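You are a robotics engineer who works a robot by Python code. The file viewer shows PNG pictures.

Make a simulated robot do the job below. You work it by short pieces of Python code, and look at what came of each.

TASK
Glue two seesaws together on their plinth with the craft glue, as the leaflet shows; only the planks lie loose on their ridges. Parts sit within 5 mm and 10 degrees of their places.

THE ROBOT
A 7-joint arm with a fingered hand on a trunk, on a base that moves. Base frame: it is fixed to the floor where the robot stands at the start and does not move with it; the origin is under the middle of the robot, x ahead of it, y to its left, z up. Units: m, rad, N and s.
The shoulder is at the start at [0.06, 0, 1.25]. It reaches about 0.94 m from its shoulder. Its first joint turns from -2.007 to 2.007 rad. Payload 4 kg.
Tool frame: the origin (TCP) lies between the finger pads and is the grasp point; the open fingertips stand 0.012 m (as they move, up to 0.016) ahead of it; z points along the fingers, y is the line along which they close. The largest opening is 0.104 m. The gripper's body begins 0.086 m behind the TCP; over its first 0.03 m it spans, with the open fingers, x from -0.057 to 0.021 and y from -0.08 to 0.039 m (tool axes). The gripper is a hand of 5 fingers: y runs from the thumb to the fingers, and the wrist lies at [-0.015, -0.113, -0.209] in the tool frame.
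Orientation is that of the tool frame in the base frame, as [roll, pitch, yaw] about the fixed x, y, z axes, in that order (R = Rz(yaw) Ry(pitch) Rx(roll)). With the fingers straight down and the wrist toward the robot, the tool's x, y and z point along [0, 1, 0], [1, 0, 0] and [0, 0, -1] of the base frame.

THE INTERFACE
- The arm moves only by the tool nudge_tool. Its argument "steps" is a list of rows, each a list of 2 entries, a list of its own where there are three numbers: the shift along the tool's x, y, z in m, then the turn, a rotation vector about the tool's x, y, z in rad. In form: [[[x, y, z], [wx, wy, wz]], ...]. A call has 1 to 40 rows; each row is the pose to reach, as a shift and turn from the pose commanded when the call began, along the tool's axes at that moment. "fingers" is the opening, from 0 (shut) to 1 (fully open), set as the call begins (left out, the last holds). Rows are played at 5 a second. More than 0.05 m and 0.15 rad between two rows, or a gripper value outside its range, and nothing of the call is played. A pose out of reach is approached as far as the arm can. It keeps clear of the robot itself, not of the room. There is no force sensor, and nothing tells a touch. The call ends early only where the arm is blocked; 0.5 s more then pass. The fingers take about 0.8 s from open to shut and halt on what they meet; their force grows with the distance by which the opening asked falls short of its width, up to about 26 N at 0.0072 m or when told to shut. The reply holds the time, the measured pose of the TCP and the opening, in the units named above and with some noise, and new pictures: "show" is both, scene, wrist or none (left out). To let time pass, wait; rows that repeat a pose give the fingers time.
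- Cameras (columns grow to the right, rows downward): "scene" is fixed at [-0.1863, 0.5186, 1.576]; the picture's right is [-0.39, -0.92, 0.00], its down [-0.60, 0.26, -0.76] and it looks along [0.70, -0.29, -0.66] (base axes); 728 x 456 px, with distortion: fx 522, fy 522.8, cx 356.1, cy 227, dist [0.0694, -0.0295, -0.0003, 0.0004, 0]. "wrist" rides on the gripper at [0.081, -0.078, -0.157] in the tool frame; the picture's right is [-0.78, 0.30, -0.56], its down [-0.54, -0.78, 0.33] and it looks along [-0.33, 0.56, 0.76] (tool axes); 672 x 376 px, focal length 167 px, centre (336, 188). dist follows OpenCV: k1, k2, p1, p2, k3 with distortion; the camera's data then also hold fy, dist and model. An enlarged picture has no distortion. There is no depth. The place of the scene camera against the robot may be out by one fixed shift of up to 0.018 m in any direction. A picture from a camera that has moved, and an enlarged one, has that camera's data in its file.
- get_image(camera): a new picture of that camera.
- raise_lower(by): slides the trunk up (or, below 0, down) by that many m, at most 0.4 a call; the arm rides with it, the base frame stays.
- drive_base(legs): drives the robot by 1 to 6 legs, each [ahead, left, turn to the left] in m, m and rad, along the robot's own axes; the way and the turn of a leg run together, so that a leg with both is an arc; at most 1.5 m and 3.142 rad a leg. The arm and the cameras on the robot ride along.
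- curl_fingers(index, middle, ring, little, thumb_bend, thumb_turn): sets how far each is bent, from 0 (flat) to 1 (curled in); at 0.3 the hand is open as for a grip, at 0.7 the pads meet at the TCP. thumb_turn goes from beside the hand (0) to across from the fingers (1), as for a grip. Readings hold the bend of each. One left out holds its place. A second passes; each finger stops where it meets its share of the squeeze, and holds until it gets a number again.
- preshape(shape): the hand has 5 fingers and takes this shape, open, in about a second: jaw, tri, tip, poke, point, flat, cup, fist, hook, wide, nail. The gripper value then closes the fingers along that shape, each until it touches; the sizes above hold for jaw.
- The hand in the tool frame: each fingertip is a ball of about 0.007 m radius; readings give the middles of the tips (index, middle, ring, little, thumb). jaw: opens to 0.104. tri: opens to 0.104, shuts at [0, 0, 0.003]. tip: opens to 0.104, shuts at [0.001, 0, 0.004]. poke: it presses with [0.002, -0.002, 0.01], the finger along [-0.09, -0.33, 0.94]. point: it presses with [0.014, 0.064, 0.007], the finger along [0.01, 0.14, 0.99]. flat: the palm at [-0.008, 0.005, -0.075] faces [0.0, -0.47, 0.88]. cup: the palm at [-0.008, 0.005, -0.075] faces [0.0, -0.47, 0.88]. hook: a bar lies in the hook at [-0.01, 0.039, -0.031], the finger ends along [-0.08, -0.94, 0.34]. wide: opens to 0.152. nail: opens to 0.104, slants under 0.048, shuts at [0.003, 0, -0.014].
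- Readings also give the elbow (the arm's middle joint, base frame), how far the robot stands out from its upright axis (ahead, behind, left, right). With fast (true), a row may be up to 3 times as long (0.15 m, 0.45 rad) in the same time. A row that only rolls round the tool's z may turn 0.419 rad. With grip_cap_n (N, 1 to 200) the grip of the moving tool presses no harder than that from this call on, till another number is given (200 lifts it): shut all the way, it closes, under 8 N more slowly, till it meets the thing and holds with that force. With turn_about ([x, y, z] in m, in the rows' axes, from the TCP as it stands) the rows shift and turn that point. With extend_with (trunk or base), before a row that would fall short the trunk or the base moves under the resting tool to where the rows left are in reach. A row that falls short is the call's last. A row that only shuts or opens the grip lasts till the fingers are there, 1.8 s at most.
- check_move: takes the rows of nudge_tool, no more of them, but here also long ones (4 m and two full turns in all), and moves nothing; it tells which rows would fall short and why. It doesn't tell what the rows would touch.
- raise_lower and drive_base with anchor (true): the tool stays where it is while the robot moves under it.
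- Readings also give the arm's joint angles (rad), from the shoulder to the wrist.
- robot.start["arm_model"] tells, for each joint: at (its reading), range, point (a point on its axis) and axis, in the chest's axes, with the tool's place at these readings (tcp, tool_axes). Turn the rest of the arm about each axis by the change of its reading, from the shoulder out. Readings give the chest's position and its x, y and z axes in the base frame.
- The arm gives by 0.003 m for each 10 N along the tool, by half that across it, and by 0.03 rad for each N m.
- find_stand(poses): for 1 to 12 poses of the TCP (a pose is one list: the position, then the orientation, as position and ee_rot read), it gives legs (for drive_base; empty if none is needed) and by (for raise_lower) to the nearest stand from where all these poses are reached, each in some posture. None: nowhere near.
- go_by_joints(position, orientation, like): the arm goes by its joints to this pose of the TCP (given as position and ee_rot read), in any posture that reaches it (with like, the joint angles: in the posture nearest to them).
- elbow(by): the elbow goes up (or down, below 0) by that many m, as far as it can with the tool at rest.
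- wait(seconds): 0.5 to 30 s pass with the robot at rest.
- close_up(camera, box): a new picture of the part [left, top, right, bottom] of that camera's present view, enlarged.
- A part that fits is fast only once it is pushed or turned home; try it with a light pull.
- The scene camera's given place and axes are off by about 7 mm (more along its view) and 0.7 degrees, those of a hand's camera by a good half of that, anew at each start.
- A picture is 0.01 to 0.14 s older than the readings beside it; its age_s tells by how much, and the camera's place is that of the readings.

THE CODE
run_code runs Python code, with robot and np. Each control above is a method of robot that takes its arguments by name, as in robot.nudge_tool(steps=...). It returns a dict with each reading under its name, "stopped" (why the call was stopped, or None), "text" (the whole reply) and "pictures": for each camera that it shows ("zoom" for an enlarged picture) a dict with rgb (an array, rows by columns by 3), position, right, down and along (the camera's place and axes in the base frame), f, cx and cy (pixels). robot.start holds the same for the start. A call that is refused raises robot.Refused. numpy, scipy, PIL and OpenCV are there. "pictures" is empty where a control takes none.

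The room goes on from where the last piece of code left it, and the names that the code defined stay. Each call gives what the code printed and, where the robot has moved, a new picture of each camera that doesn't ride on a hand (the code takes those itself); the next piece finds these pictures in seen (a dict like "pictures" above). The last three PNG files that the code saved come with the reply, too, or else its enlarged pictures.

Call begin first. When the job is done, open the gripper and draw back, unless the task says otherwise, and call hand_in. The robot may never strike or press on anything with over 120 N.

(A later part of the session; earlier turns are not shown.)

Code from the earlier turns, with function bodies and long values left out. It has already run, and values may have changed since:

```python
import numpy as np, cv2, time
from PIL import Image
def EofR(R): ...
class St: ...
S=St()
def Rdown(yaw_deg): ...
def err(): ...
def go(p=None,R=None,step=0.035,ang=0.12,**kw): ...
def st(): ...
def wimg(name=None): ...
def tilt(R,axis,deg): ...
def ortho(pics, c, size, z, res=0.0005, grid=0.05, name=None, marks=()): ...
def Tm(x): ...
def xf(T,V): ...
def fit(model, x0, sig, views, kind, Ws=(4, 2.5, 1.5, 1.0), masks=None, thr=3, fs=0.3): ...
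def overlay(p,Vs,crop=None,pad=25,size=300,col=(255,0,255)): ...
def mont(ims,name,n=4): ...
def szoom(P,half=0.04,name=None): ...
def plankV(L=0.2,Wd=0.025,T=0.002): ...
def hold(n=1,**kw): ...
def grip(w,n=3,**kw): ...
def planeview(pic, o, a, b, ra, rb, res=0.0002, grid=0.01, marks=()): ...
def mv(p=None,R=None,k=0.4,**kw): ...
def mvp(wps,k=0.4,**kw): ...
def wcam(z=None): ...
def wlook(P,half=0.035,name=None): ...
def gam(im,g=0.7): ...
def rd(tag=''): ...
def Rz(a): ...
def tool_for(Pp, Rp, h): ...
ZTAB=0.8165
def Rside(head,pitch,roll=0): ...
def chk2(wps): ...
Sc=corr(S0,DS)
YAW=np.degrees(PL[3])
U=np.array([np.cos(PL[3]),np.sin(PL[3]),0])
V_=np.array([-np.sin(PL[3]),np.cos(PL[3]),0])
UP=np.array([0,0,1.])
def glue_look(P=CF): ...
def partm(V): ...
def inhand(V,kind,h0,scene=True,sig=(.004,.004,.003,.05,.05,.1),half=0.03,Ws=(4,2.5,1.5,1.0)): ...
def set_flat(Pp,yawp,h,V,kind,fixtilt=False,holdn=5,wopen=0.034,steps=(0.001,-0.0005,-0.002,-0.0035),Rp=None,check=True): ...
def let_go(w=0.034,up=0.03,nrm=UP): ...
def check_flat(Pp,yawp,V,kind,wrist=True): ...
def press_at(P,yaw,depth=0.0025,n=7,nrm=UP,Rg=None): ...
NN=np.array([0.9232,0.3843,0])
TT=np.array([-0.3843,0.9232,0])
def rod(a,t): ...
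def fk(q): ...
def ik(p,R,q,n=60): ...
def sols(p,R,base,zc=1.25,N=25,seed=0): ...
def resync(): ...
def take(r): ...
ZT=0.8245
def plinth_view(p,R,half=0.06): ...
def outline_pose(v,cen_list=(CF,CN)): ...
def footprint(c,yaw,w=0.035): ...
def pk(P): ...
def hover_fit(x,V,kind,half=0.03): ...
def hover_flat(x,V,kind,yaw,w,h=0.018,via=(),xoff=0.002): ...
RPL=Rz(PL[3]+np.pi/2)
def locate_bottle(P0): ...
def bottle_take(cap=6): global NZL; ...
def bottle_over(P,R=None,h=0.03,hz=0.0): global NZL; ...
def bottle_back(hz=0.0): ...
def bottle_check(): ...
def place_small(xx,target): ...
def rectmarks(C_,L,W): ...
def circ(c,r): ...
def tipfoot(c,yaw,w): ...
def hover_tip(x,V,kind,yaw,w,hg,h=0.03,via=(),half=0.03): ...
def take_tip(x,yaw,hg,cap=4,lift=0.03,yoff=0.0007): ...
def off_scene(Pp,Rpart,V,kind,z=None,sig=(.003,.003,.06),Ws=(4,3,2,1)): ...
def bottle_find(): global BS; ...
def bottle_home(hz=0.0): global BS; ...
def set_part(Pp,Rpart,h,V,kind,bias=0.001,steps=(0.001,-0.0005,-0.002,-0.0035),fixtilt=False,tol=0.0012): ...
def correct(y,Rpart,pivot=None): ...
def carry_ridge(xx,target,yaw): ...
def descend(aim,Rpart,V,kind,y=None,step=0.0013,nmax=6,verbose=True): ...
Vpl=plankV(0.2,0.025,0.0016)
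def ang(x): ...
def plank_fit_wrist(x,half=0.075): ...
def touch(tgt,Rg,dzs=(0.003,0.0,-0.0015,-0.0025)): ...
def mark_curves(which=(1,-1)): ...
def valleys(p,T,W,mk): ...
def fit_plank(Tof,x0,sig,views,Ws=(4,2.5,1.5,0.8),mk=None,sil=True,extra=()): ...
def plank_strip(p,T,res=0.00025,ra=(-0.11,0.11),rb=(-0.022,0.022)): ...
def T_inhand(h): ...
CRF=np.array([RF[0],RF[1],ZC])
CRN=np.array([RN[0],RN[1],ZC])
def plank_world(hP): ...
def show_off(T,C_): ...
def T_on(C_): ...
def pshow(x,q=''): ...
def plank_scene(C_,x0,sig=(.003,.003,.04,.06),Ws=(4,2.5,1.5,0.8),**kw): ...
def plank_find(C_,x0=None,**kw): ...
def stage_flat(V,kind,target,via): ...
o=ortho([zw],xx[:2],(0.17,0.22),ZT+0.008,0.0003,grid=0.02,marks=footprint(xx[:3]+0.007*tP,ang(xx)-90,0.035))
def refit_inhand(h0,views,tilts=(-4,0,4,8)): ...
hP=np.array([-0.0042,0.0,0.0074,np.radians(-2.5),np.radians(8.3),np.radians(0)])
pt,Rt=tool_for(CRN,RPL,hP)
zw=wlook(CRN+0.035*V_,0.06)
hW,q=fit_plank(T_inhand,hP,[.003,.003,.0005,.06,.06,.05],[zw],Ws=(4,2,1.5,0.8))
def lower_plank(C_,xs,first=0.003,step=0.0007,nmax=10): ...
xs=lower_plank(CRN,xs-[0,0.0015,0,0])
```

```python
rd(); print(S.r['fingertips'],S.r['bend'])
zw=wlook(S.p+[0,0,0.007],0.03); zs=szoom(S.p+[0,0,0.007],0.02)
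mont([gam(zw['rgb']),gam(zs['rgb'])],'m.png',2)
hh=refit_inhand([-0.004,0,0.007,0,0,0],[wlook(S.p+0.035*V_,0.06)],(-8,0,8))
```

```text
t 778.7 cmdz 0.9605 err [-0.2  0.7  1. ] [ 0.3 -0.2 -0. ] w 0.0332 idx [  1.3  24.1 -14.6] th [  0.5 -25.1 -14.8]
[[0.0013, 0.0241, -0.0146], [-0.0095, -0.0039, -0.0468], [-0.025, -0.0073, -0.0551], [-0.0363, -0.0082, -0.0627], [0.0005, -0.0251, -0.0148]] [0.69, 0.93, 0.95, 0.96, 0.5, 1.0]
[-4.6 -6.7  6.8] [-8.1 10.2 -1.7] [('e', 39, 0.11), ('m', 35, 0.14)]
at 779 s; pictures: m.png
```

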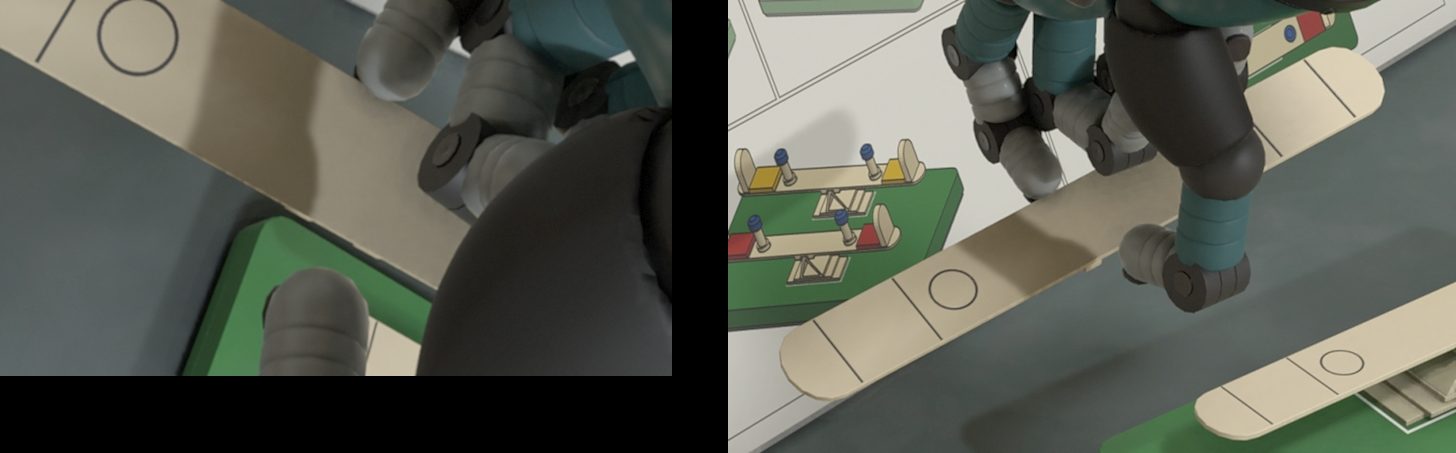

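```python
hold(3,fingers=0.0,grip_cap_n=1.5); hold(2); rd('held')
PS=0.660*NN+0.195*TT+[0,0,ZT+0.0016]; RTR=Rz(np.radians(112.6))
hP=np.array([-0.0042,0.0,0.007,np.radians(-4),np.radians(8.5),0])
pt,Rt=tool_for(PS,RTR,hP)
mvp([([0.56,0.25,0.95],Rdown(20)),(pt+[0,0,0.06],Rt),(pt+[0,0,0.018],Rt,0.015)],step=0.03,ang=0.1); mv(); st()
zw=wlook(PS+0.035*TT,0.08)
hP=refit_inhand(hP,[zw],(-3,0,3))
o=planeview(zw,PS+[0,0,0.0064],-TT,-NN,(-0.12,0.07),(-0.07,0.07),0.00025,grid=0.01)
mont([o,gam(zw['rgb'])],'m.png')
```

```text
held t 782.1 cmdz 0.9605 err [-0.2  0.8  1.1] [ 0.3 -0.2 -0. ] w 0.0 idx [  4.8   2.9 -14.2] th [  2.1  -9.9 -15.3]
t 787.1 p [0.5336, 0.4367, 0.8372] w 0.0 err mm [ 0.6 -0.6 -0.1] deg [-0.03  0.01 -0.08] 
  q [0.169, 0.731, 0.241, 1.874, 0.522, -0.033, -0.517] elbow [0.3088, 0.2423, 1.3428] trunk [-0.665, 0.325] base [0.024, 0.1715, 0.388]
Traceback (most recent call last):
  File "code129", line 8, in <module>
    hP=refit_inhand(hP,[zw],(-3,0,3))
  File "code124", line 6, in refit_inhand
    hh,q=fit_plank(T_inhand,hh,[.004,.004,.0015,.12,.08,.05],views,Ws=(6,3,1.5,0.8)); sc_=sum(a[1] for a in q if a[0]=='m')
         ~~~~~~~~~^^^^^^^^^^^^^^^^^^^^^^^^^^^^^^^^^^^^^^^^^^^^^^^^^^^^^^^^^^^^^^^^^^
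  File "code111", line 38, in fit_plank
    so=least_squares(res,(x-x0)[fr]/sig[fr]); x[fr]=x0[fr]+so.x*sig[fr]
  File "code111", line 37, in res
    d=np.concatenate(d)/(0.25*max(1,W/1.2)); return np.r_[np.sign(d)*np.sqrt(np.log1p(d*d))*0.5,y]
      ~~~~~~~~~~~~~~^^^
ValueError: need at least one array to concatenate
at 787 s; pictures: scene, 1144_zoom.png
```

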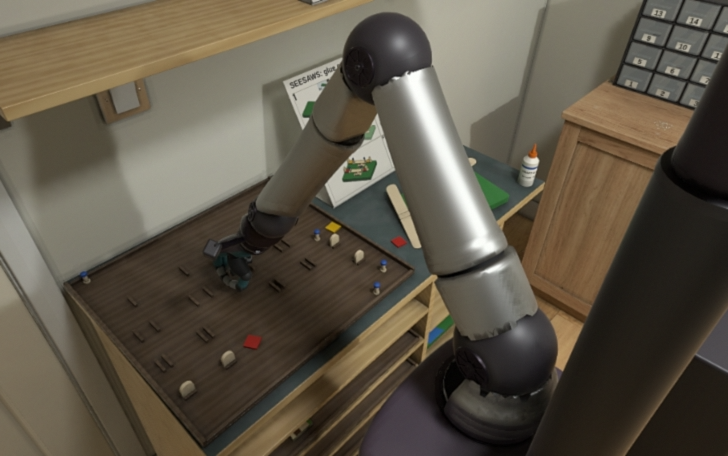

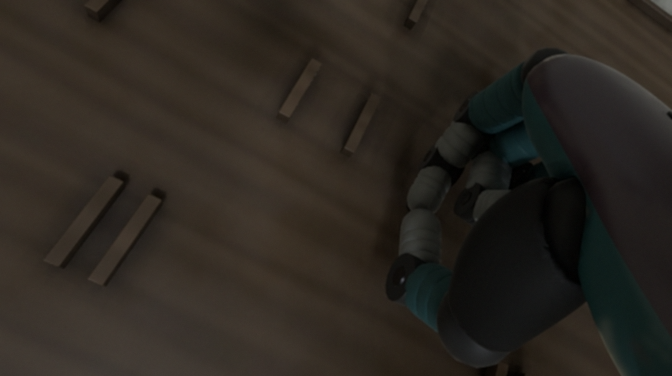

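```python
mv(S.p+[0,0,0.1],fingers=0.035/0.104); mv([0.56,-0.04,0.97],Rdown(10),step=0.045); mv(); 
zw=wlook([0.6,0.05,ZTAB],0.13)
mv([0.6,0.3,0.97],Rdown(10),step=0.045)
zs=szoom([0.6,0.02,ZTAB],0.1); st()
xF,_=plank_find(CRF)
o=ortho([Sc,zs],(0.6,0.03),(0.3,0.3),ZTAB+0.003,0.0005,grid=0.02)
mont([o,gam(zs['rgb'])],'m.png'); Image.fromarray(gam(zw['rgb'])).save('a.png')
```

```text
t 795.0 p [0.5998, 0.3004, 0.9685] w 0.0356 err mm [-0.1  0.2 -0.9] deg [-0.12 -0.11 -0.01] 
  q [-0.023, 0.445, -0.283, 1.833, 0.443, 0.246, -0.374] elbow [0.2206, 0.2495, 1.401] trunk [-0.665, 0.325] base [0.024, 0.1715, 0.388]
  plank along 0.2 across 3.0 yaw 1.1 tilt 16.0  [('e', 19, 0.2), ('m', 7, 0.05)]
at 795 s; pictures: scene, m.png, a.png
```

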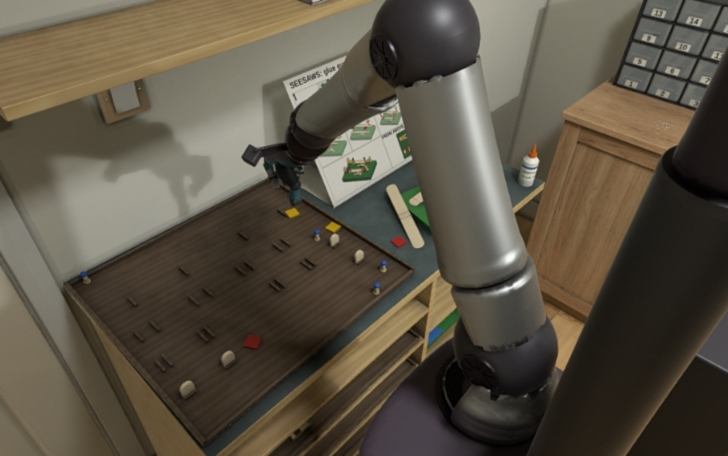

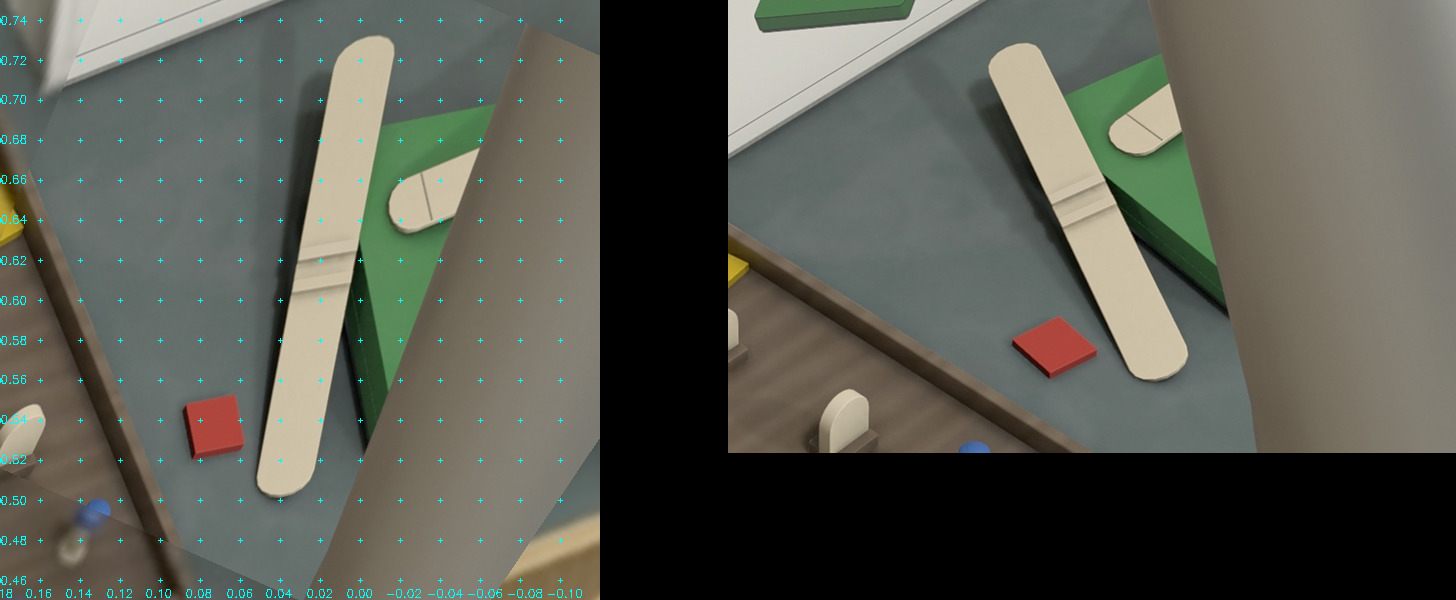

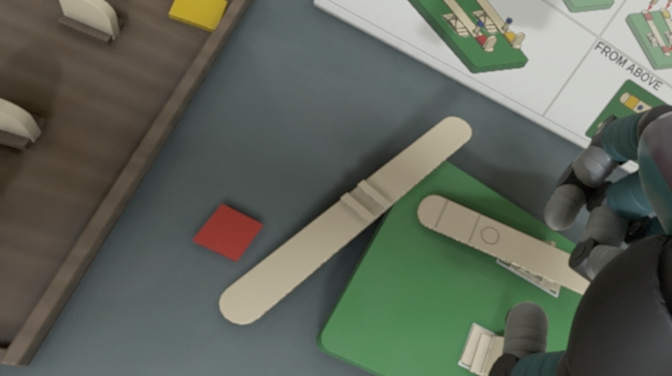

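```python
xu,q=fit(partm(Vpl),[0.602,0.022,ZTAB+0.016,0,np.radians(-9),np.radians(-9)],[.008,.008,.006,.2,.1,.1],[zw,zs],'orange',Ws=(8,6,4,2,1),thr=2); print(xu[:3],np.degrees(xu[3:]),q)
Tu=Tm(xu); print('ends',xf(Tu,np.array([[-0.1,0,0],[0.1,0,0]])))
mv([0.5,0.12,0.95],Rdown(0),step=0.045); S.r=robot.preshape(shape='point'); print(S.r['fingertips'])
mont([overlay(v,partm(Vpl)(xu),size=450) for v in (zw,zs)],'m.png')
```

```text
[0.5967 0.0294 0.8366] [-17.0751  -5.2678  -8.61  ] [(80, 0.09), (78, 0.21)]
ends [[0.4984 0.0423 0.8232]
 [0.6949 0.0164 0.8499]]
[[0.0148, 0.0662, -0.0025], [-0.01, -0.0061, -0.0552], [-0.0247, -0.0097, -0.057], [-0.0372, -0.0111, -0.0617], [0.0176, 0.032, -0.0269]]
at 798 s; pictures: scene, m.png
```

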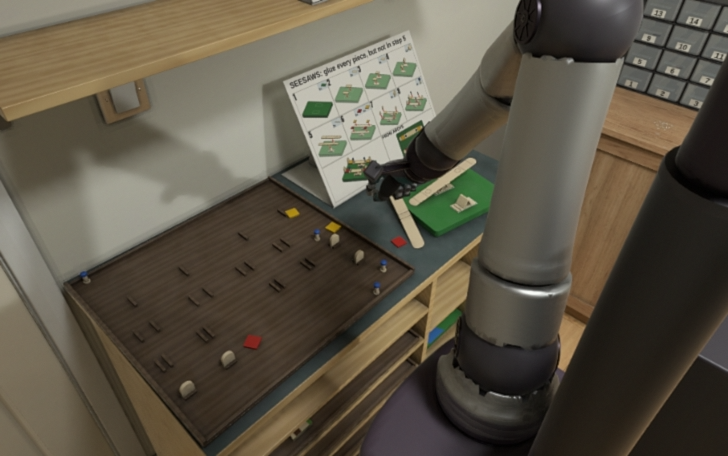

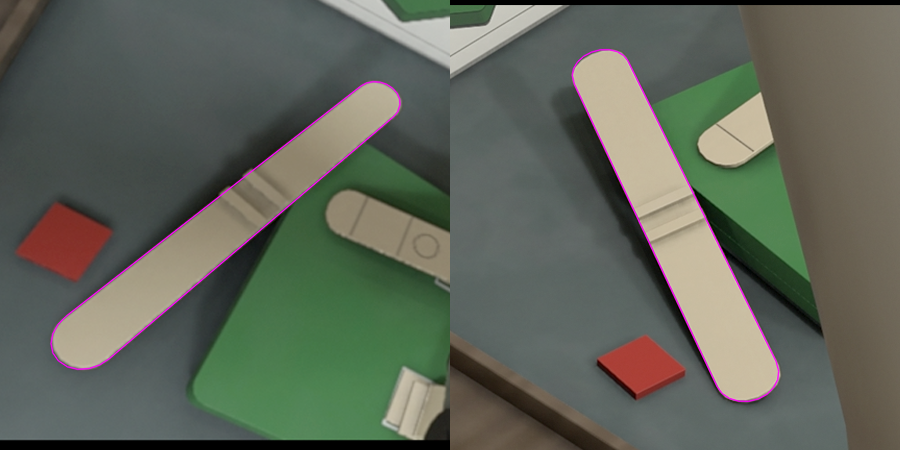

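```python
Rg=tilt(Rdown(0),[0,1,0],-5); BC=np.array(S.r['fingertips'][0])
def pad(P): return np.array(P)+[0,0,0.007]-Rg@BC
A=np.array([0.513,0.040,0.822])
mvp([(pad(A+[0,0,0.05]),Rg),(pad(A+[0,0,0.012]),Rg,0.015)]); mv()
z0=szoom(A,0.02)
for dz in (0.003,0.0,-0.002,-0.0035,-0.005):
    go(pad(A+[0,0,dz]),step=0.004); rd(dz)
    if err()[0][2]>1.8: break
z1=szoom(A,0.06)
go(S.p+[-0.03,0,0],step=0.005); rd('pull'); z2=szoom(A,0.06)
mont([gam(z['rgb'])[:,64:664] for z in (z0,z1,z2)],'m.png')
```

```text
0.003 t 802.5 cmdz 0.8237 err [0.  1.1 0.6] [ 0.1  0.  -0. ] w 0.0 idx [13.7 62.8 -0.2] th [ 18.   31.3 -26. ]
0.0 t 803.3 cmdz 0.8207 err [0.3 0.2 0.7] [ 0.1 -0.2 -0.1] w 0.0 idx [14.3 64.  -0.9] th [ 18.   31.3 -26. ]
-0.002 t 804.1 cmdz 0.8187 err [0.  0.1 2.1] [ 0.1 -0.4 -0.2] w 0.0 idx [13.3 63.5 -0.7] th [ 18.   31.3 -26. ]
pull t 805.9 cmdz 0.8187 err [-0.8  0.1  2.7] [ 0.  -0.5 -0.2] w 0.0 idx [13.8 63.5  0. ] th [ 18.   31.3 -26. ]
at 806 s; pictures: scene, m.png
```

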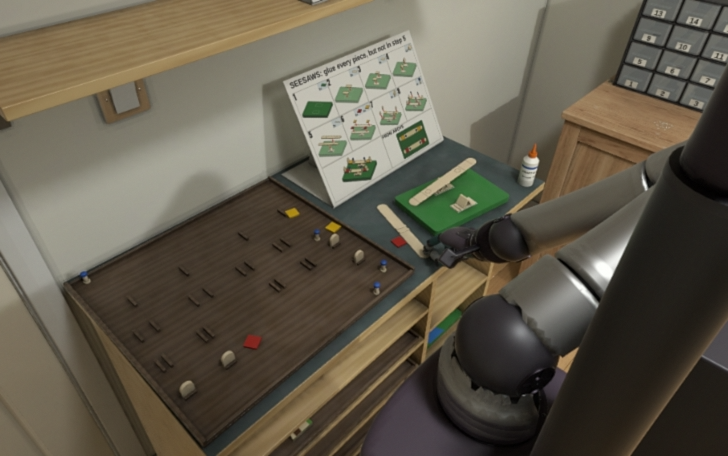

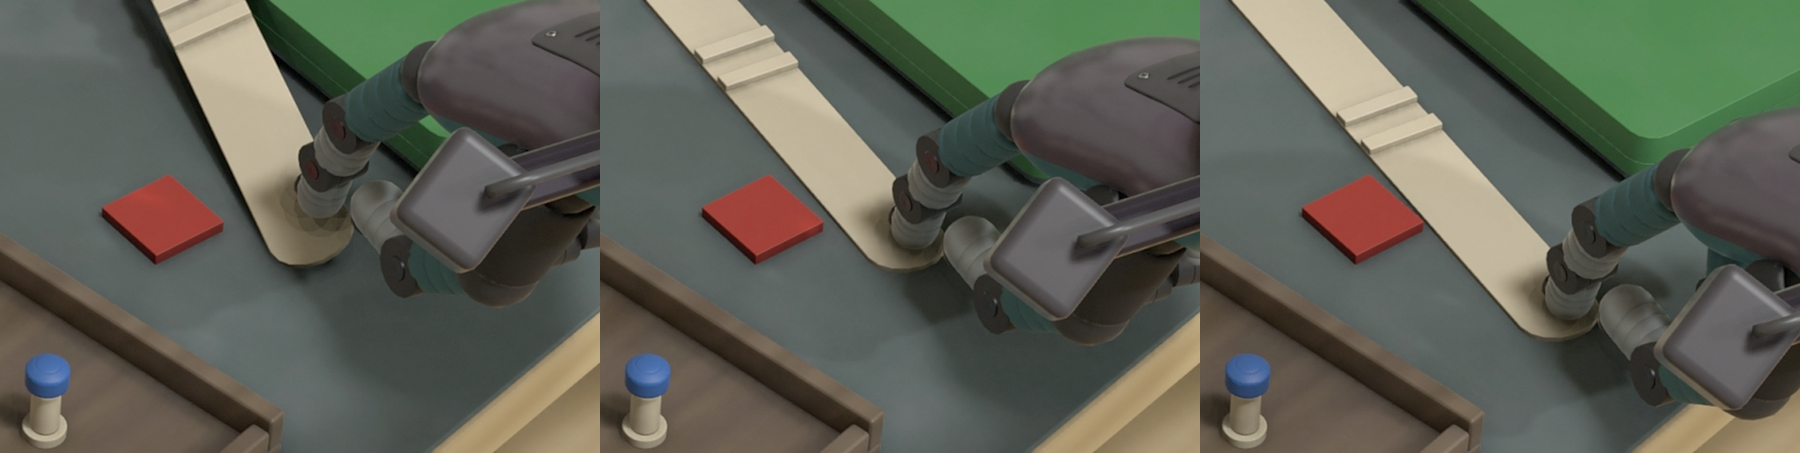

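```python
mv(S.p+[0,0,0.02],step=0.01); mv(S.p+[0.05,0,0.08]); st()
ZTAB=0.8172
Vup=plankV(0.2,0.025,0.0016)
zs=szoom([0.57,0.045,ZTAB],0.08)
xu,q=fit(partm(Vpl),[0.57,0.047,ZTAB,0,0,np.radians(4)],[.01,.01,0,0,0,.15],[zs],'orange',Ws=(10,8,6,4,2,1),thr=2); print(xu[:3],ang(xu),q)
G=np.array([0.385,0.02,ZTAB+0.001])
for hd in (10,):
    poses=[[*(G+[0,0,dz]),*EofR(Rside(hd,0,ro))] for ro,dz in((90,0),(0,0.08),(-90,0.08),(-90,0))]
    print(robot.find_stand(poses=poses)['text'])
for b in ((0,0,0),(-0.05,-0.05,0),(-0.12,0,0),(0.0,-0.2,0),(-0.1,0.2,0)):
  for zc in (1.25,1.1,0.95):
    s=sols(G,Rside(10,0,-90),b,zc,N=10); s2=sols(G,Rside(10,0,90),b,zc,N=6); print(b,zc,len(s),len(s2),[(round(float(m),2),q.round(2).tolist(),e.round(2).tolist()) for m,q,e in s[:1]])
mont([overlay(zs,partm(Vpl)(xu),size=400)],'m.png')
```

```text
t 809.5 p [0.4662, 0.0238, 0.919] w 0.0002 err mm [-0.5 -1.   0.3] deg [ 0.02  0.03 -0.01] 
  q [1.838, 0.572, 0.963, 2.21, 0.447, -0.021, -1.159] elbow [0.1046, 0.0057, 1.3773] trunk [-0.665, 0.325] base [0.024, 0.1715, 0.388]
[0.5667 0.0443 0.8172] 3.496756728448297 [(74, 0.3)]
solution.py:74: UserWarning: Gimbal lock detected. Setting third angle to zero since it is not possible to uniquely determine all angles.
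legs: [[0.0, 0.075, 0.0]]
by: 0.0
(0, 0, 0) 1.25 9 6 [(0.08, [-1.36, 2.54, -0.38, 1.29, -1.31, 1.93, -2.34], [0.1, 0.19, 0.96])]
(0, 0, 0) 1.1 9 4 [(0.1, [1.15, 2.03, 0.3, 1.87, -1.78, -1.9, -0.87], [0.19, -0.29, 0.94])]
(0, 0, 0) 0.95 9 0 [(0.08, [1.08, 1.67, 0.38, 2.33, -1.64, -1.93, -1.02], [0.22, -0.31, 0.92])]
(-0.05, -0.05, 0) 1.25 9 4 [(0.1, [-1.24, 2.45, -0.5, 1.23, -1.45, 1.9, -2.47], [0.08, 0.16, 0.98])]
(-0.05, -0.05, 0) 1.1 9 1 [(0.07, [0.88, 2.05, 0.44, 1.81, -1.59, -1.93, -0.91], [0.21, -0.29, 0.94])]
(-0.05, -0.05, 0) 0.95 9 5 [(0.09, [0.87, 1.71, 0.56, 2.25, -1.43, -1.92, -1.07], [0.23, -0.32, 0.9])]
(-0.12, 0, 0) 1.25 9 4 [(0.13, [0.83, 2.33, 0.53, 1.09, -1.53, -1.88, -0.44], [0.11, -0.19, 1.01])]
(-0.12, 0, 0) 1.1 9 1 [(0.17, [0.92, 1.96, 0.52, 1.69, -1.48, -1.83, -0.69], [0.14, -0.26, 0.97])]
(-0.12, 0, 0) 0.95 9 6 [(0.18, [0.93, 1.57, 0.62, 2.11, -1.29, -1.82, -0.78], [0.15, -0.28, 0.95])]
(0.0, -0.2, 0) 1.25 9 4 [(0.13, [-1.57, 2.29, -0.39, 1.17, -1.37, 1.87, -2.79], [0.06, 0.06, 1.02])]
(0.0, -0.2, 0) 1.1 8 4 [(0.09, [0.57, 2.34, 0.65, 1.76, -1.64, -1.92, -1.26], [0.27, -0.33, 0.86])]
(0.0, -0.2, 0) 0.95 8 4 [(0.08, [-1.49, 1.45, -0.39, 2.18, -1.66, 1.93, -2.52], [0.09, 0.15, 0.99])]
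(-0.1, 0.2, 0) 1.25 8 6 [(0.24, [1.29, 2.29, 0.59, 0.89, -1.85, -1.77, 0.01], [0.03, -0.05, 1.02])]
(-0.1, 0.2, 0) 1.1 7 6 [(0.33, [1.39, 1.86, 0.53, 1.51, -1.73, -1.67, -0.2], [0.02, -0.13, 1.0])]
(-0.1, 0.2, 0) 0.95 7 6 [(0.46, [1.49, 1.51, 0.66, 1.91, -1.6, -1.55, -0.24], [-0.01, -0.15, 0.97])]
at 809 s; pictures: scene, m.png
```

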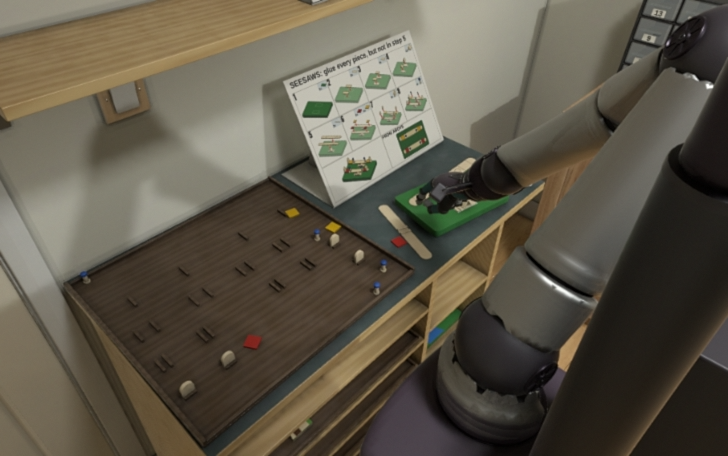

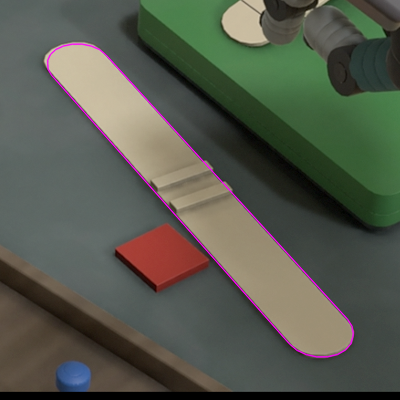

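```python
import warnings; warnings.filterwarnings('ignore')
for n_,t_ in ((0.088,0.15),(0.088,0.25),(0.03,0.2),(0.03,0.3),(-0.03,0.22)):
  for zc in (1.08,0.97):
    b=n_*NN+t_*TT; out=[]
    for hd in (-25,0):
        s=sols(G,Rside(hd,0,-90),[b[0],b[1],np.radians(10)],zc,N=6); out.append([(round(float(m),2),q.round(1).tolist(),round(e[2],2)) for m,q,e in s[:1]])
    print(n_,t_,zc,out)
print(chk2([([0.45,0.3,1.1],Rdown(30)),([0.1,0.62,1.15],Rdown(90))]))
```

```text
0.088 0.15 1.08 [[(0.03, [-1.9, 2.5, -0.1, 1.9, 2.6, -1.0, 0.5], np.float64(0.8))], [(0.06, [1.7, 1.8, 0.2, 1.8, -1.8, -1.9, -0.5], np.float64(1.01))]]
0.088 0.15 0.97 [[(0.02, [-1.9, 2.5, -0.2, 2.3, 2.5, -0.7, 0.7], np.float64(0.7))], [(0.01, [1.6, 1.5, 0.2, 2.2, -1.6, -2.0, -0.6], np.float64(1.01))]]
0.088 0.25 1.08 [[(0.08, [1.7, 1.8, 0.4, 1.8, -1.5, -1.9, -0.7], np.float64(0.99))], [(0.09, [1.6, 1.7, 0.3, 1.6, -1.6, -1.9, -0.2], np.float64(1.03))]]
0.088 0.25 0.97 [[(0.11, [1.7, 1.6, 0.5, 2.1, -1.3, -1.9, -0.7], np.float64(0.97))], [(0.08, [1.9, 1.5, 0.5, 1.9, -1.7, -1.7, -0.2], np.float64(1.0))]]
0.03 0.2 1.08 [[(0.05, [-0.3, 2.0, -0.5, 1.8, 1.4, -2.0, 1.0], np.float64(0.93))], [(0.12, [1.5, 1.8, 0.4, 1.7, -1.6, -1.9, -0.4], np.float64(1.01))]]
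0.03 0.2 0.97 [[(0.03, [-0.2, 1.7, -0.6, 2.1, 1.3, -2.0, 1.1], np.float64(0.91))], [(0.25, [1.7, 1.5, 0.5, 2.0, -1.5, -1.8, -0.4], np.float64(0.99))]]
0.03 0.3 1.08 [[(0.19, [1.6, 1.9, 0.6, 1.6, -1.3, -1.8, -0.6], np.float64(0.98))], [(0.16, [1.5, 1.7, 0.4, 1.5, -1.4, -1.9, -0.1], np.float64(1.03))]]
0.03 0.3 0.97 [[(0.23, [1.7, 1.6, 0.6, 1.9, -1.2, -1.8, -0.7], np.float64(0.96))], [(0.16, [1.8, 1.6, 0.7, 1.8, -1.6, -1.5, -0.2], np.float64(0.97))]]
-0.03 0.22 1.08 [[(0.14, [1.5, 2.0, 0.6, 1.7, -1.3, -1.9, -0.8], np.float64(0.94))], [(0.16, [1.4, 1.8, 0.4, 1.6, -1.4, -1.8, -0.4], np.float64(1.01))]]
-0.03 0.22 0.97 [[(0.2, [1.5, 1.7, 0.7, 2.0, -1.2, -1.8, -1.0], np.float64(0.91))], [(0.16, [1.4, 1.5, 0.5, 1.9, -1.3, -1.9, -0.4], np.float64(1.01))]]
would fall short: row 2 (row 2: the arm would meet the robot's body; short by 0.427 m and 0.942 rad; another posture of the arm reaches the last pose; with extend_with the robot looks for a place from which the rows are in reach)
at 809 s; pictures: scene
```

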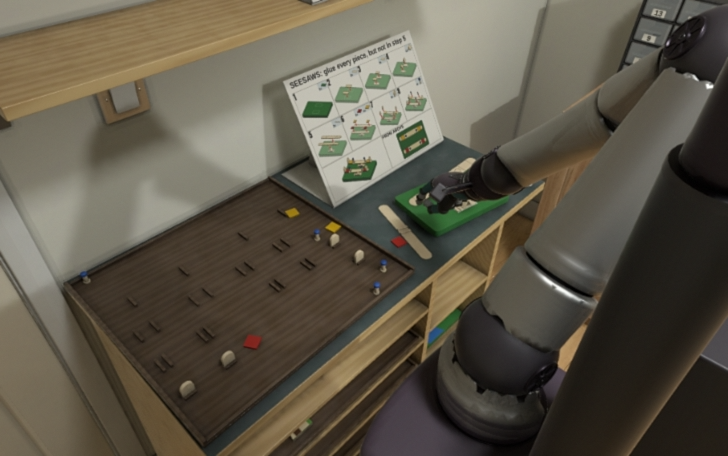

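```python
w=[([0.5,0.25,1.05],Rdown(20)),([0.33,0.62,1.12],Rdown(60))]; t=chk2(w); print(t)
if t.startswith('every'):
    mvp(w,step=0.045,ang=0.14); st(); wf=wcam(wimg('w.png'))
    o=ortho([wf],(0.0,0.45),(1.4,1.4),0.0,0.0025,grid=0.2,name='o.png',marks=[circ((0.024,0.17),0.276),circ((-0.1,0.27),0.276)])
```

```text
every row is in reach
t 813.9 p [0.3318, 0.6213, 1.1214] w 0.0002 err mm [1.1 0.8 0.8] deg [-0.11 -0.01 -0.14] 
  q [1.548, -0.29, 1.972, 1.721, 0.538, 0.707, -0.433] elbow [0.0394, 0.284, 1.4202] trunk [-0.665, 0.325] base [0.024, 0.1715, 0.388]
at 814 s; pictures: scene, w.png, o.png
```

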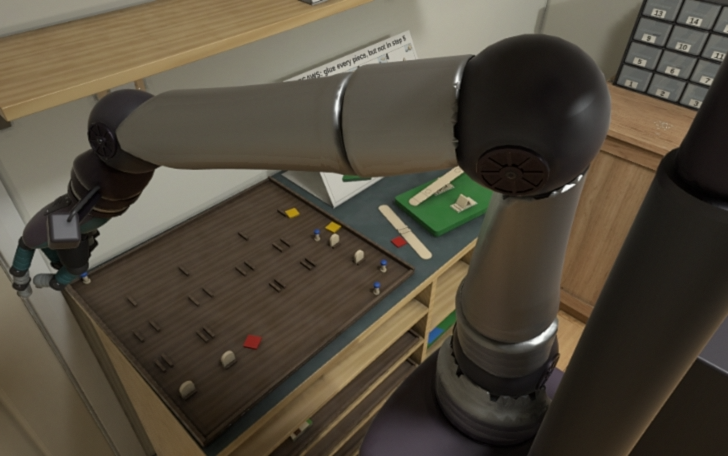

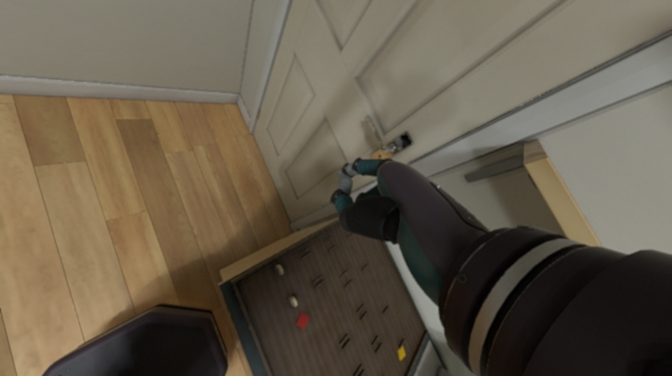

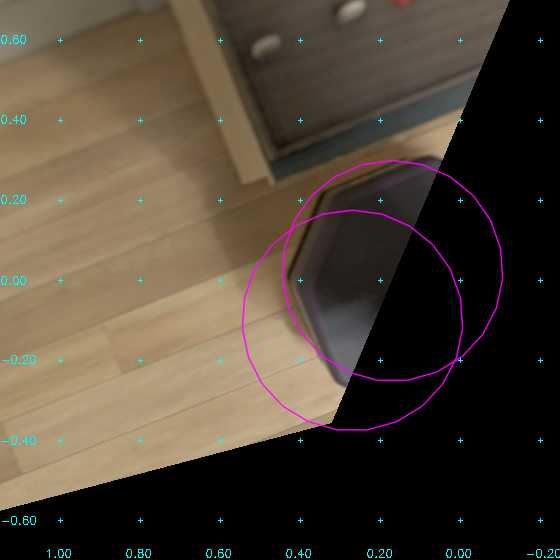

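```python
mv([0.45,0.3,1.08],Rdown(20),step=0.045,ang=0.14)
def drive_to(n_,t_,head):
    b=S.r['robot x, y, heading']; tgt=n_*NN+t_*TT; d=Rz(-b[2])@(tgt-[b[0],b[1],0]); dth=np.radians(head)-b[2]
    legs=[[float(d[0]),float(d[1]),0]]+([[0,0,float(dth)]] if abs(dth)>0.02 else [])
    r=robot.drive_base(legs=legs); take(r); b=r['robot x, y, heading']; print('base n,t',NN[:2]@b[:2],TT[:2]@b[:2],np.degrees(b[2]))
drive_to(0.02,0.28,0); mv(); st()
A=np.array([0.522,0.0416,ZTAB+0.0016]); BC=np.array([0.014,0.064,-0.001])
w=[(pad(A+[0,0,0.1]),Rg),(pad(A+[0,0,0.015]),Rg,0.02)]
print(chk2(w+[(pad(A+[-0.085,0,0]),Rg)]))
mvp(w,step=0.045,ang=0.14); mv(); st()
zw=wlook(A+[0.02,0,0],0.09); xu2,q=fit(partm(Vpl),xu,[.005,.005,0,0,0,.05],[zw],'orange',Ws=(6,4,2,1),thr=2); print(xu2[:3],ang(xu2),q)
mont([gam(zw['rgb'])],'m.png')
```

```text
base n,t 0.018228499999999995 0.27901944 0.40107045659157625
t 819.6 p [0.3552, 0.225, 1.0758] w 0.0002 err mm [-0.7  0.9 -1.2] deg [-0.03  0.    0.  ] 
  q [1.794, 0.576, 1.979, 2.129, -0.937, 0.745, 0.661] elbow [-0.0689, 0.077, 1.3776] trunk [-0.664, 0.326] base [-0.0904, 0.2646, 0.007]
every row is in reach
t 823.3 p [0.4576, 0.0269, 0.8348] w 0.0002 err mm [-0.3 -0.2  0.2] deg [-0.05 -0.01 -0.04] 
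  q [1.314, 1.082, 0.942, 1.798, -1.7, 0.22, 0.695] elbow [0.0513, -0.0344, 1.2492] trunk [-0.664, 0.326] base [-0.0904, 0.2646, 0.007]
[0.5662 0.0455 0.8172] 3.497805990974082 [(62, 0.24)]
at 823 s; pictures: scene, m.png
```

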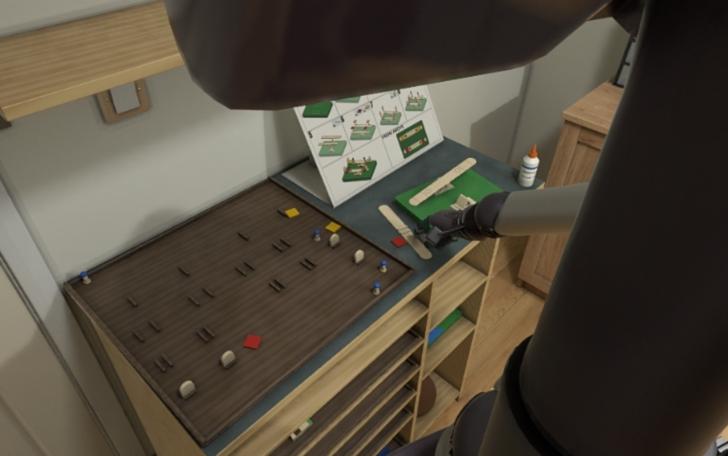

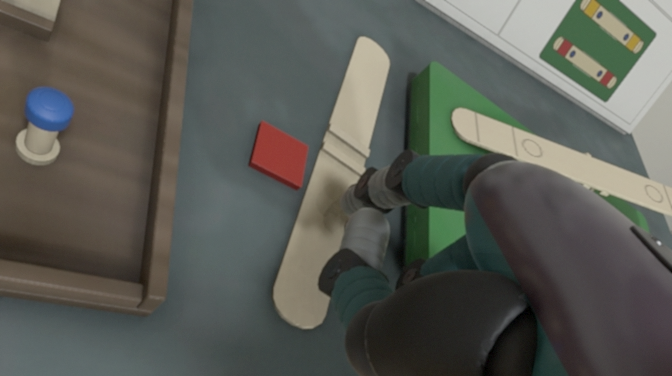

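```python
A=A+[0,0.001,0]
for dz in (0.003,0.0,-0.001,-0.002,-0.003):
    go(pad(A+[0,0,dz]),step=0.004); rd(dz)
    if err()[0][2]>1.2 and dz<=0: break
dv=np.array([np.cos(np.radians(5)),np.sin(np.radians(5)),0])
go(S.p-0.083*dv,step=0.007); rd('pull')
mv(S.p+[0,0,0.015],step=0.005); mv(S.p+[0,-0.04,0.07]); mv()
c0=xu2[:3]-0.083*dv
zw=wlook(c0,0.11); zs=szoom(c0,0.08)
xu3,q=fit(partm(Vpl),[*c0,0,0,xu2[5]],[.008,.008,0,0,0,.1],[zw,zs],'orange',Ws=(8,6,4,2,1),thr=2); print(xu3[:3],ang(xu3),q)
dv=np.array([np.cos(xu3[5]),np.sin(xu3[5]),0]); print('tip n',NN@(xu3[:3]-0.1*dv))
o=ortho([zw],(0.47,0.035),(0.24,0.2),ZTAB,0.0005,grid=0.02,marks=[np.array([0.403*NN+t*TT for t in(-0.3,0.0)])])
mont([o,gam(zs['rgb'])],'m.png')
```

```text
0.003 t 824.5 cmdz 0.8222 err [-0.3  1.4  0.6] [ 0.1 -0.  -0. ] w 0.0002 idx [13.8 63.1 -0.2] th [ 18.   31.3 -26. ]
0.0 t 825.2 cmdz 0.8192 err [0.1 1.1 1.1] [ 0.1 -0.3 -0. ] w 0.0959 idx [13.5 63.2 -1. ] th [ 18.   31.3 -26. ]
-0.001 t 826.0 cmdz 0.8182 err [0.6 0.8 2. ] [ 0.1 -0.6 -0. ] w 0.0959 idx [13.8 62.9  0.2] th [ 18.   31.3 -26. ]
pull t 829.1 cmdz 0.8182 err [-0.1  0.4  2.4] [ 0.2 -0.6 -0. ] w 0.0003 idx [13.8 61.8 -0.5] th [ 18.   31.3 -26. ]
[0.4897 0.0345 0.8172] -0.44282311561277826 [(48, 0.95), (58, 0.31)]
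tip n 0.3733138517200071
at 832 s; pictures: scene, m.png
```

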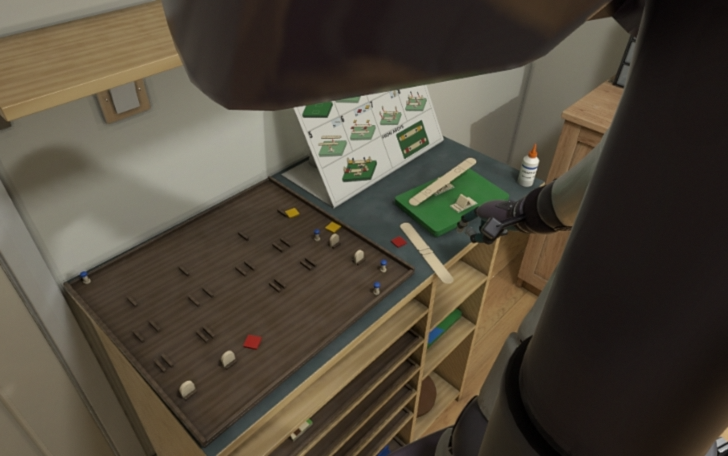

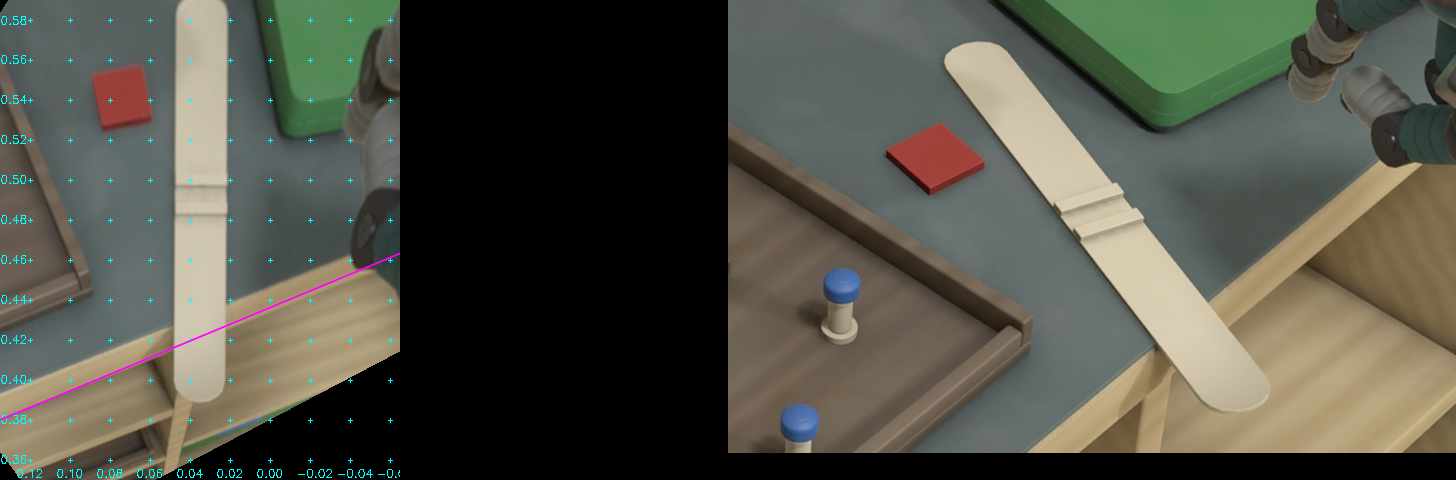

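```python
G=np.array([0.403,0.0348,ZTAB+0.0008]); R90=Rside(0,0,90)
mv([0.45,-0.02,0.98],Rdown(0)); robot.preshape(shape='tri'); grip(0.032,1)
appr=[([0.40,0.0,0.97],Rside(0,55,45)),([0.36,0.02,0.93],Rside(0,20,80)),(G+[-0.045,0,0.03],R90),(G+[-0.045,0,0],R90)]
print(chk2(appr+[(G,R90)]))
for ro in (-35,-60,-90):
    print(ro,chk2(appr+[(G,R90),(G+[0,0,0.06],R90),(G+[0,0,0.06],Rside(0,0,0)),(G+[0,0,0.06],Rside(0,0,ro)),(G+[0,0,0.005],Rside(0,0,ro)),(G+[-0.04,0,0.005],Rside(0,0,ro))]))
```

```text
would fall short: row 1, 2, 3 (row 1: joint 7 at its end (1 is at the shoulder); short by 0.022 m and 0.96 rad; another posture of the arm reaches the last pose; with extend_with the robot looks for a place from which the rows are in reach)
-35 would fall short: row 1, 2, 3 (row 1: joint 7 at its end (1 is at the shoulder); short by 0.022 m and 0.96 rad; another posture of the arm reaches the last pose; with extend_with the robot looks for a place from which the rows are in reach)
-60 would fall short: row 1, 2, 3 (row 1: joint 7 at its end (1 is at the shoulder); short by 0.022 m and 0.96 rad; another posture of the arm reaches the last pose; with extend_with the robot looks for a place from which the rows are in reach)
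-90 would fall short: row 1, 2, 3 (row 1: joint 7 at its end (1 is at the shoulder); short by 0.022 m and 0.96 rad; another posture of the arm reaches the last pose; with extend_with the robot looks for a place from which the rows are in reach)
at 836 s; pictures: scene
```

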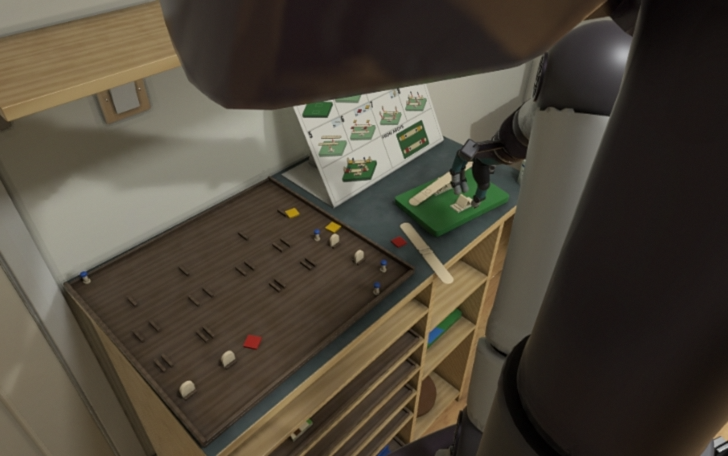

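```python
import types
names=[k for k,v in globals().items() if isinstance(v,types.FunctionType)]
print(S.p, S.r.keys() if isinstance(S.r,dict) else S.r)
r=robot.get_image(camera='scene')
from PIL import Image
Image.fromarray(r['pictures']['scene']['rgb']).save('a.png')
print(r['text'])
```

```text
save (p, name)
zoom (box, name=None, cam='scene')
least_squares (fun, x0, jac='2-point', bounds=(-inf, inf), method='trf', ftol=1e-08, xtol=1e-08, gtol=1e-08, x_scale=None, loss='linear', f_scale=1.0, diff_step=None, tr_solver=None, tr_options=None, jac_sparsity=None, max_nfev=None, verbose=0, args=(), kwargs=None, callback=None, workers=None)
camR (p)
ray (p, u, v)
proj (p, P)
onz (p, u, v, z)
tri (rays)
RofE (e)
EofR (R)
pose (r)
sync ()
Rdown (yaw_deg)
rows_to (wps, p0, R0, step=0.035, ang=0.12)
rel (rows, p0, R0)
play (rows, **kw)
err ()
path (wps, step=0.035, ang=0.12, **kw)
go (p=None, R=None, step=0.035, ang=0.12, **kw)
chk (wps)
st ()
wimg (name=None)
wzoom (P, half=40, name=None, w=None)
map_coordinates (input, coordinates, output=None, order=3, mode='constant', cval=0.0, prefilter=True)
gaussian_filter (input, sigma, order=0, output=None, mode='reflect', cval=0.0, truncate=4.0, *, radius=None, axes=None)
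fitline (pts)
inter (l1, l2)
white_quad (z, q, W=9)
both (z, uv, W=9)
view (p, R, name=None)
tilt (R, axis, deg)
draw (z, pts, name, col=(255, 0, 0), closed=None)
corr (p, d)
res (x)
rects (a)
box (L, W, H, z0=0)
withpose (c, p, R)
avgpose (a, b, w=0.5)
wraw (z)
wshot (box, name=None)
ortho (pics, c, size, z, res=0.0005, grid=0.05, name=None, marks=())
sshot (box, name=None)
Tm (x)
xf (T, V)
feat (p, kind)
hull2 (uv)
edges (p, V, kind, W, mask=None, thr=3, ns=80)
sdist (p, V, pts)
mmpx (p, P)
fit (model, x0, sig, views, kind, Ws=(4, 2.5, 1.5, 1.0), masks=None, thr=3, fs=0.3)
overlay (p, Vs, crop=None, pad=25, size=300, col=(255, 0, 255))
mont (ims, name, n=4)
szoom (P, half=0.04, name=None)
mdl (y)
ridgeV (B=0.025, Wd=0.025, H=0.022, top=0.002)
backV (Wd=0.025, T=0.005, H=0.028)
plankV (L=0.2, Wd=0.025, T=0.002)
cylV (prof, n=20)
hold (n=1, **kw)
grip (w, n=3, **kw)
planeview (pic, o, a, b, ra, rb, res=0.0002, grid=0.01, marks=())
blend (k=0.4)
mv (p=None, R=None, k=0.4, **kw)
mvp (wps, k=0.4, **kw)
wcam (z=None)
wlook (P, half=0.035, name=None)
tips ()
gam (im, g=0.7)
rd (tag='')
wlookm (P, half=0.035, name=None)
inhand_model (V)
m (x)
Rz (a)
tool_for (Pp, Rp, h)
duo (P, half=0.04, name='m.png', g=0.7, meas=False)
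botm (x)
chk2 (wps)
bot_in_hand (x)
fit_nozzle (x0, name='m.png', Ws=(6, 4, 2.5, 1.5, 1.0), scene=True)
_corr (p, d)
nozzle_tip (p, tipw, axw, L=0.02)
noz_obs ()
nz (c, e)
unpack (x)
tp (tipw, R)
tipcrop (P, half=0.012, size=240)
lab (im, t)
whiteness (im)
dabline (pts, R, h=0.0015, up=0.012)
bot_axis ()
bottle_back (hz=0.0)
bottle_release ()
glue_look (P=array([ 0.6434, -0.0952,  0.8418]))
partm (V)
hover_flat (x, V, kind, yaw, w, h=0.018, via=(), xoff=0.002)
take_flat (x, yaw, xoff=0.002, press=0.001, lift=0.03, cap=5)
inhand (V, kind, h0, scene=True, sig=(0.004, 0.004, 0.003, 0.05, 0.05, 0.1), half=0.03, Ws=(4, 2.5, 1.5, 1.0))
set_flat (Pp, yawp, h, V, kind, fixtilt=False, holdn=5, wopen=0.034, steps=(0.001, -0.0005, -0.002, -0.0035), Rp=None, check=True)
let_go (w=0.034, up=0.03, nrm=array([0., 0., 1.]))
check_flat (Pp, yawp, V, kind, wrist=True)
press_at (P, yaw, depth=0.0025, n=7, nrm=array([0., 0., 1.]), Rg=None)
rod (a, t)
fk (q)
ik (p, R, q, n=60)
sols (p, R, base, zc=1.25, N=25, seed=0)
resync ()
take (r)
plinth_view (p, R, half=0.06)
outline_pose (v, cen_list=(array([ 0.6434, -0.0952,  0.8418]), array([ 0.5687, -0.1096,  0.8418])))
footprint (c, yaw, w=0.035)
pk (P)
hover_fit (x, V, kind, half=0.03)
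locate_bottle (P0)
bottle_take (cap=6)
bottle_over (P, R=None, h=0.03, hz=0.0)
bottle_check ()
place_small (xx, target)
rectmarks (C_, L, W)
circ (c, r)
tipfoot (c, yaw, w)
hover_tip (x, V, kind, yaw, w, hg, h=0.03, via=(), half=0.03)
take_tip (x, yaw, hg, cap=4, lift=0.03, yoff=0.0007)
off_scene (Pp, Rpart, V, kind, z=None, sig=(0.003, 0.003, 0.06), Ws=(4, 3, 2, 1))
bottle_find ()
bottle_home (hz=0.0)
set_part (Pp, Rpart, h, V, kind, bias=0.001, steps=(0.001, -0.0005, -0.002, -0.0035), fixtilt=False, tol=0.0012)
correct (y, Rpart, pivot=None)
carry_ridge (xx, target, yaw)
descend (aim, Rpart, V, kind, y=None, step=0.0013, nmax=6, verbose=True)
ang (x)
plank_fit_wrist (x, half=0.075)
touch (tgt, Rg, dzs=(0.003, 0.0, -0.0015, -0.0025))
mark_curves (which=(1, -1))
valleys (p, T, W, mk)
fit_plank (Tof, x0, sig, views, Ws=(4, 2.5, 1.5, 0.8), mk=None, sil=True, extra=())
plank_strip (p, T, res=0.00025, ra=(-0.11, 0.11), rb=(-0.022, 0.022))
T_inhand (h)
plank_world (hP)
show_off (T, C_)
T_on (C_)
pshow (x, q='')
plank_scene (C_, x0, sig=(0.003, 0.003, 0.04, 0.06), Ws=(4, 2.5, 1.5, 0.8), **kw)
plank_find (C_, x0=None, **kw)
stage_flat (V, kind, target, via)
refit_inhand (h0, views, tilts=(-4, 0, 4, 8))
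lower_plank (C_, xs, first=0.003, step=0.0007, nmax=10)
pad (P)
drive_to (n_, t_, head)
[ 0.4503 -0.0196  0.9794] dict_keys(['stopped', 'text', 'clock', 'position', 'ee_rot', 'gripper_width', 'shape', 'bend', 'fingertips', 'joint angles', 'elbow', "joints allow a turn about the tool's z of", 'trunk travel left (down, up)', 'robot x, y, heading', 'stands out', 'chest position', 'chest axes', 'pictures'])
taken
at 836 s; pictures: a.png
```

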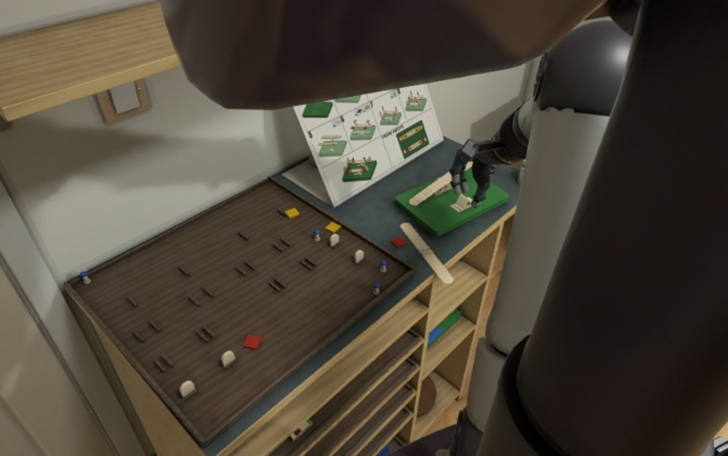

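```python
G=np.array([0.403,0.0348,ZTAB+0.0008]); ex=np.array([1.,0,0]); ez=np.array([0,0,1.])
def route(r0,r1,pre=None):
    R0=Rside(0,0,r0); w=list(pre or [])
    w+=[(G-0.05*ex,R0),(G,R0),(G+0.06*ez,R0)]
    for r_ in np.linspace(r0,r1,5)[1:]: w.append((G+0.06*ez,Rside(0,0,r_)))
    w+=[(G+0.003*ez,Rside(0,0,r1)),(G-0.05*ex,Rside(0,0,r1))]
    return w
preA=[([0.37,0.0,0.98],Rside(0,45,-90)),([0.35,0.035,0.90],Rside(0,0,-90))]
print('A',chk2(route(-90,90,preA)))
preB=[([0.37,0.0,0.98],Rside(0,45,-45)),([0.35,0.035,0.92],Rside(0,0,0)),([0.35,0.035,0.90],Rside(0,0,90))]
print('B',chk2(route(90,-90,preB)))
print('B2',chk2(route(90,-40,preB)))
```

```text
A every row is in reach
B every row is in reach
B2 every row is in reach
at 836 s; pictures: scene
```

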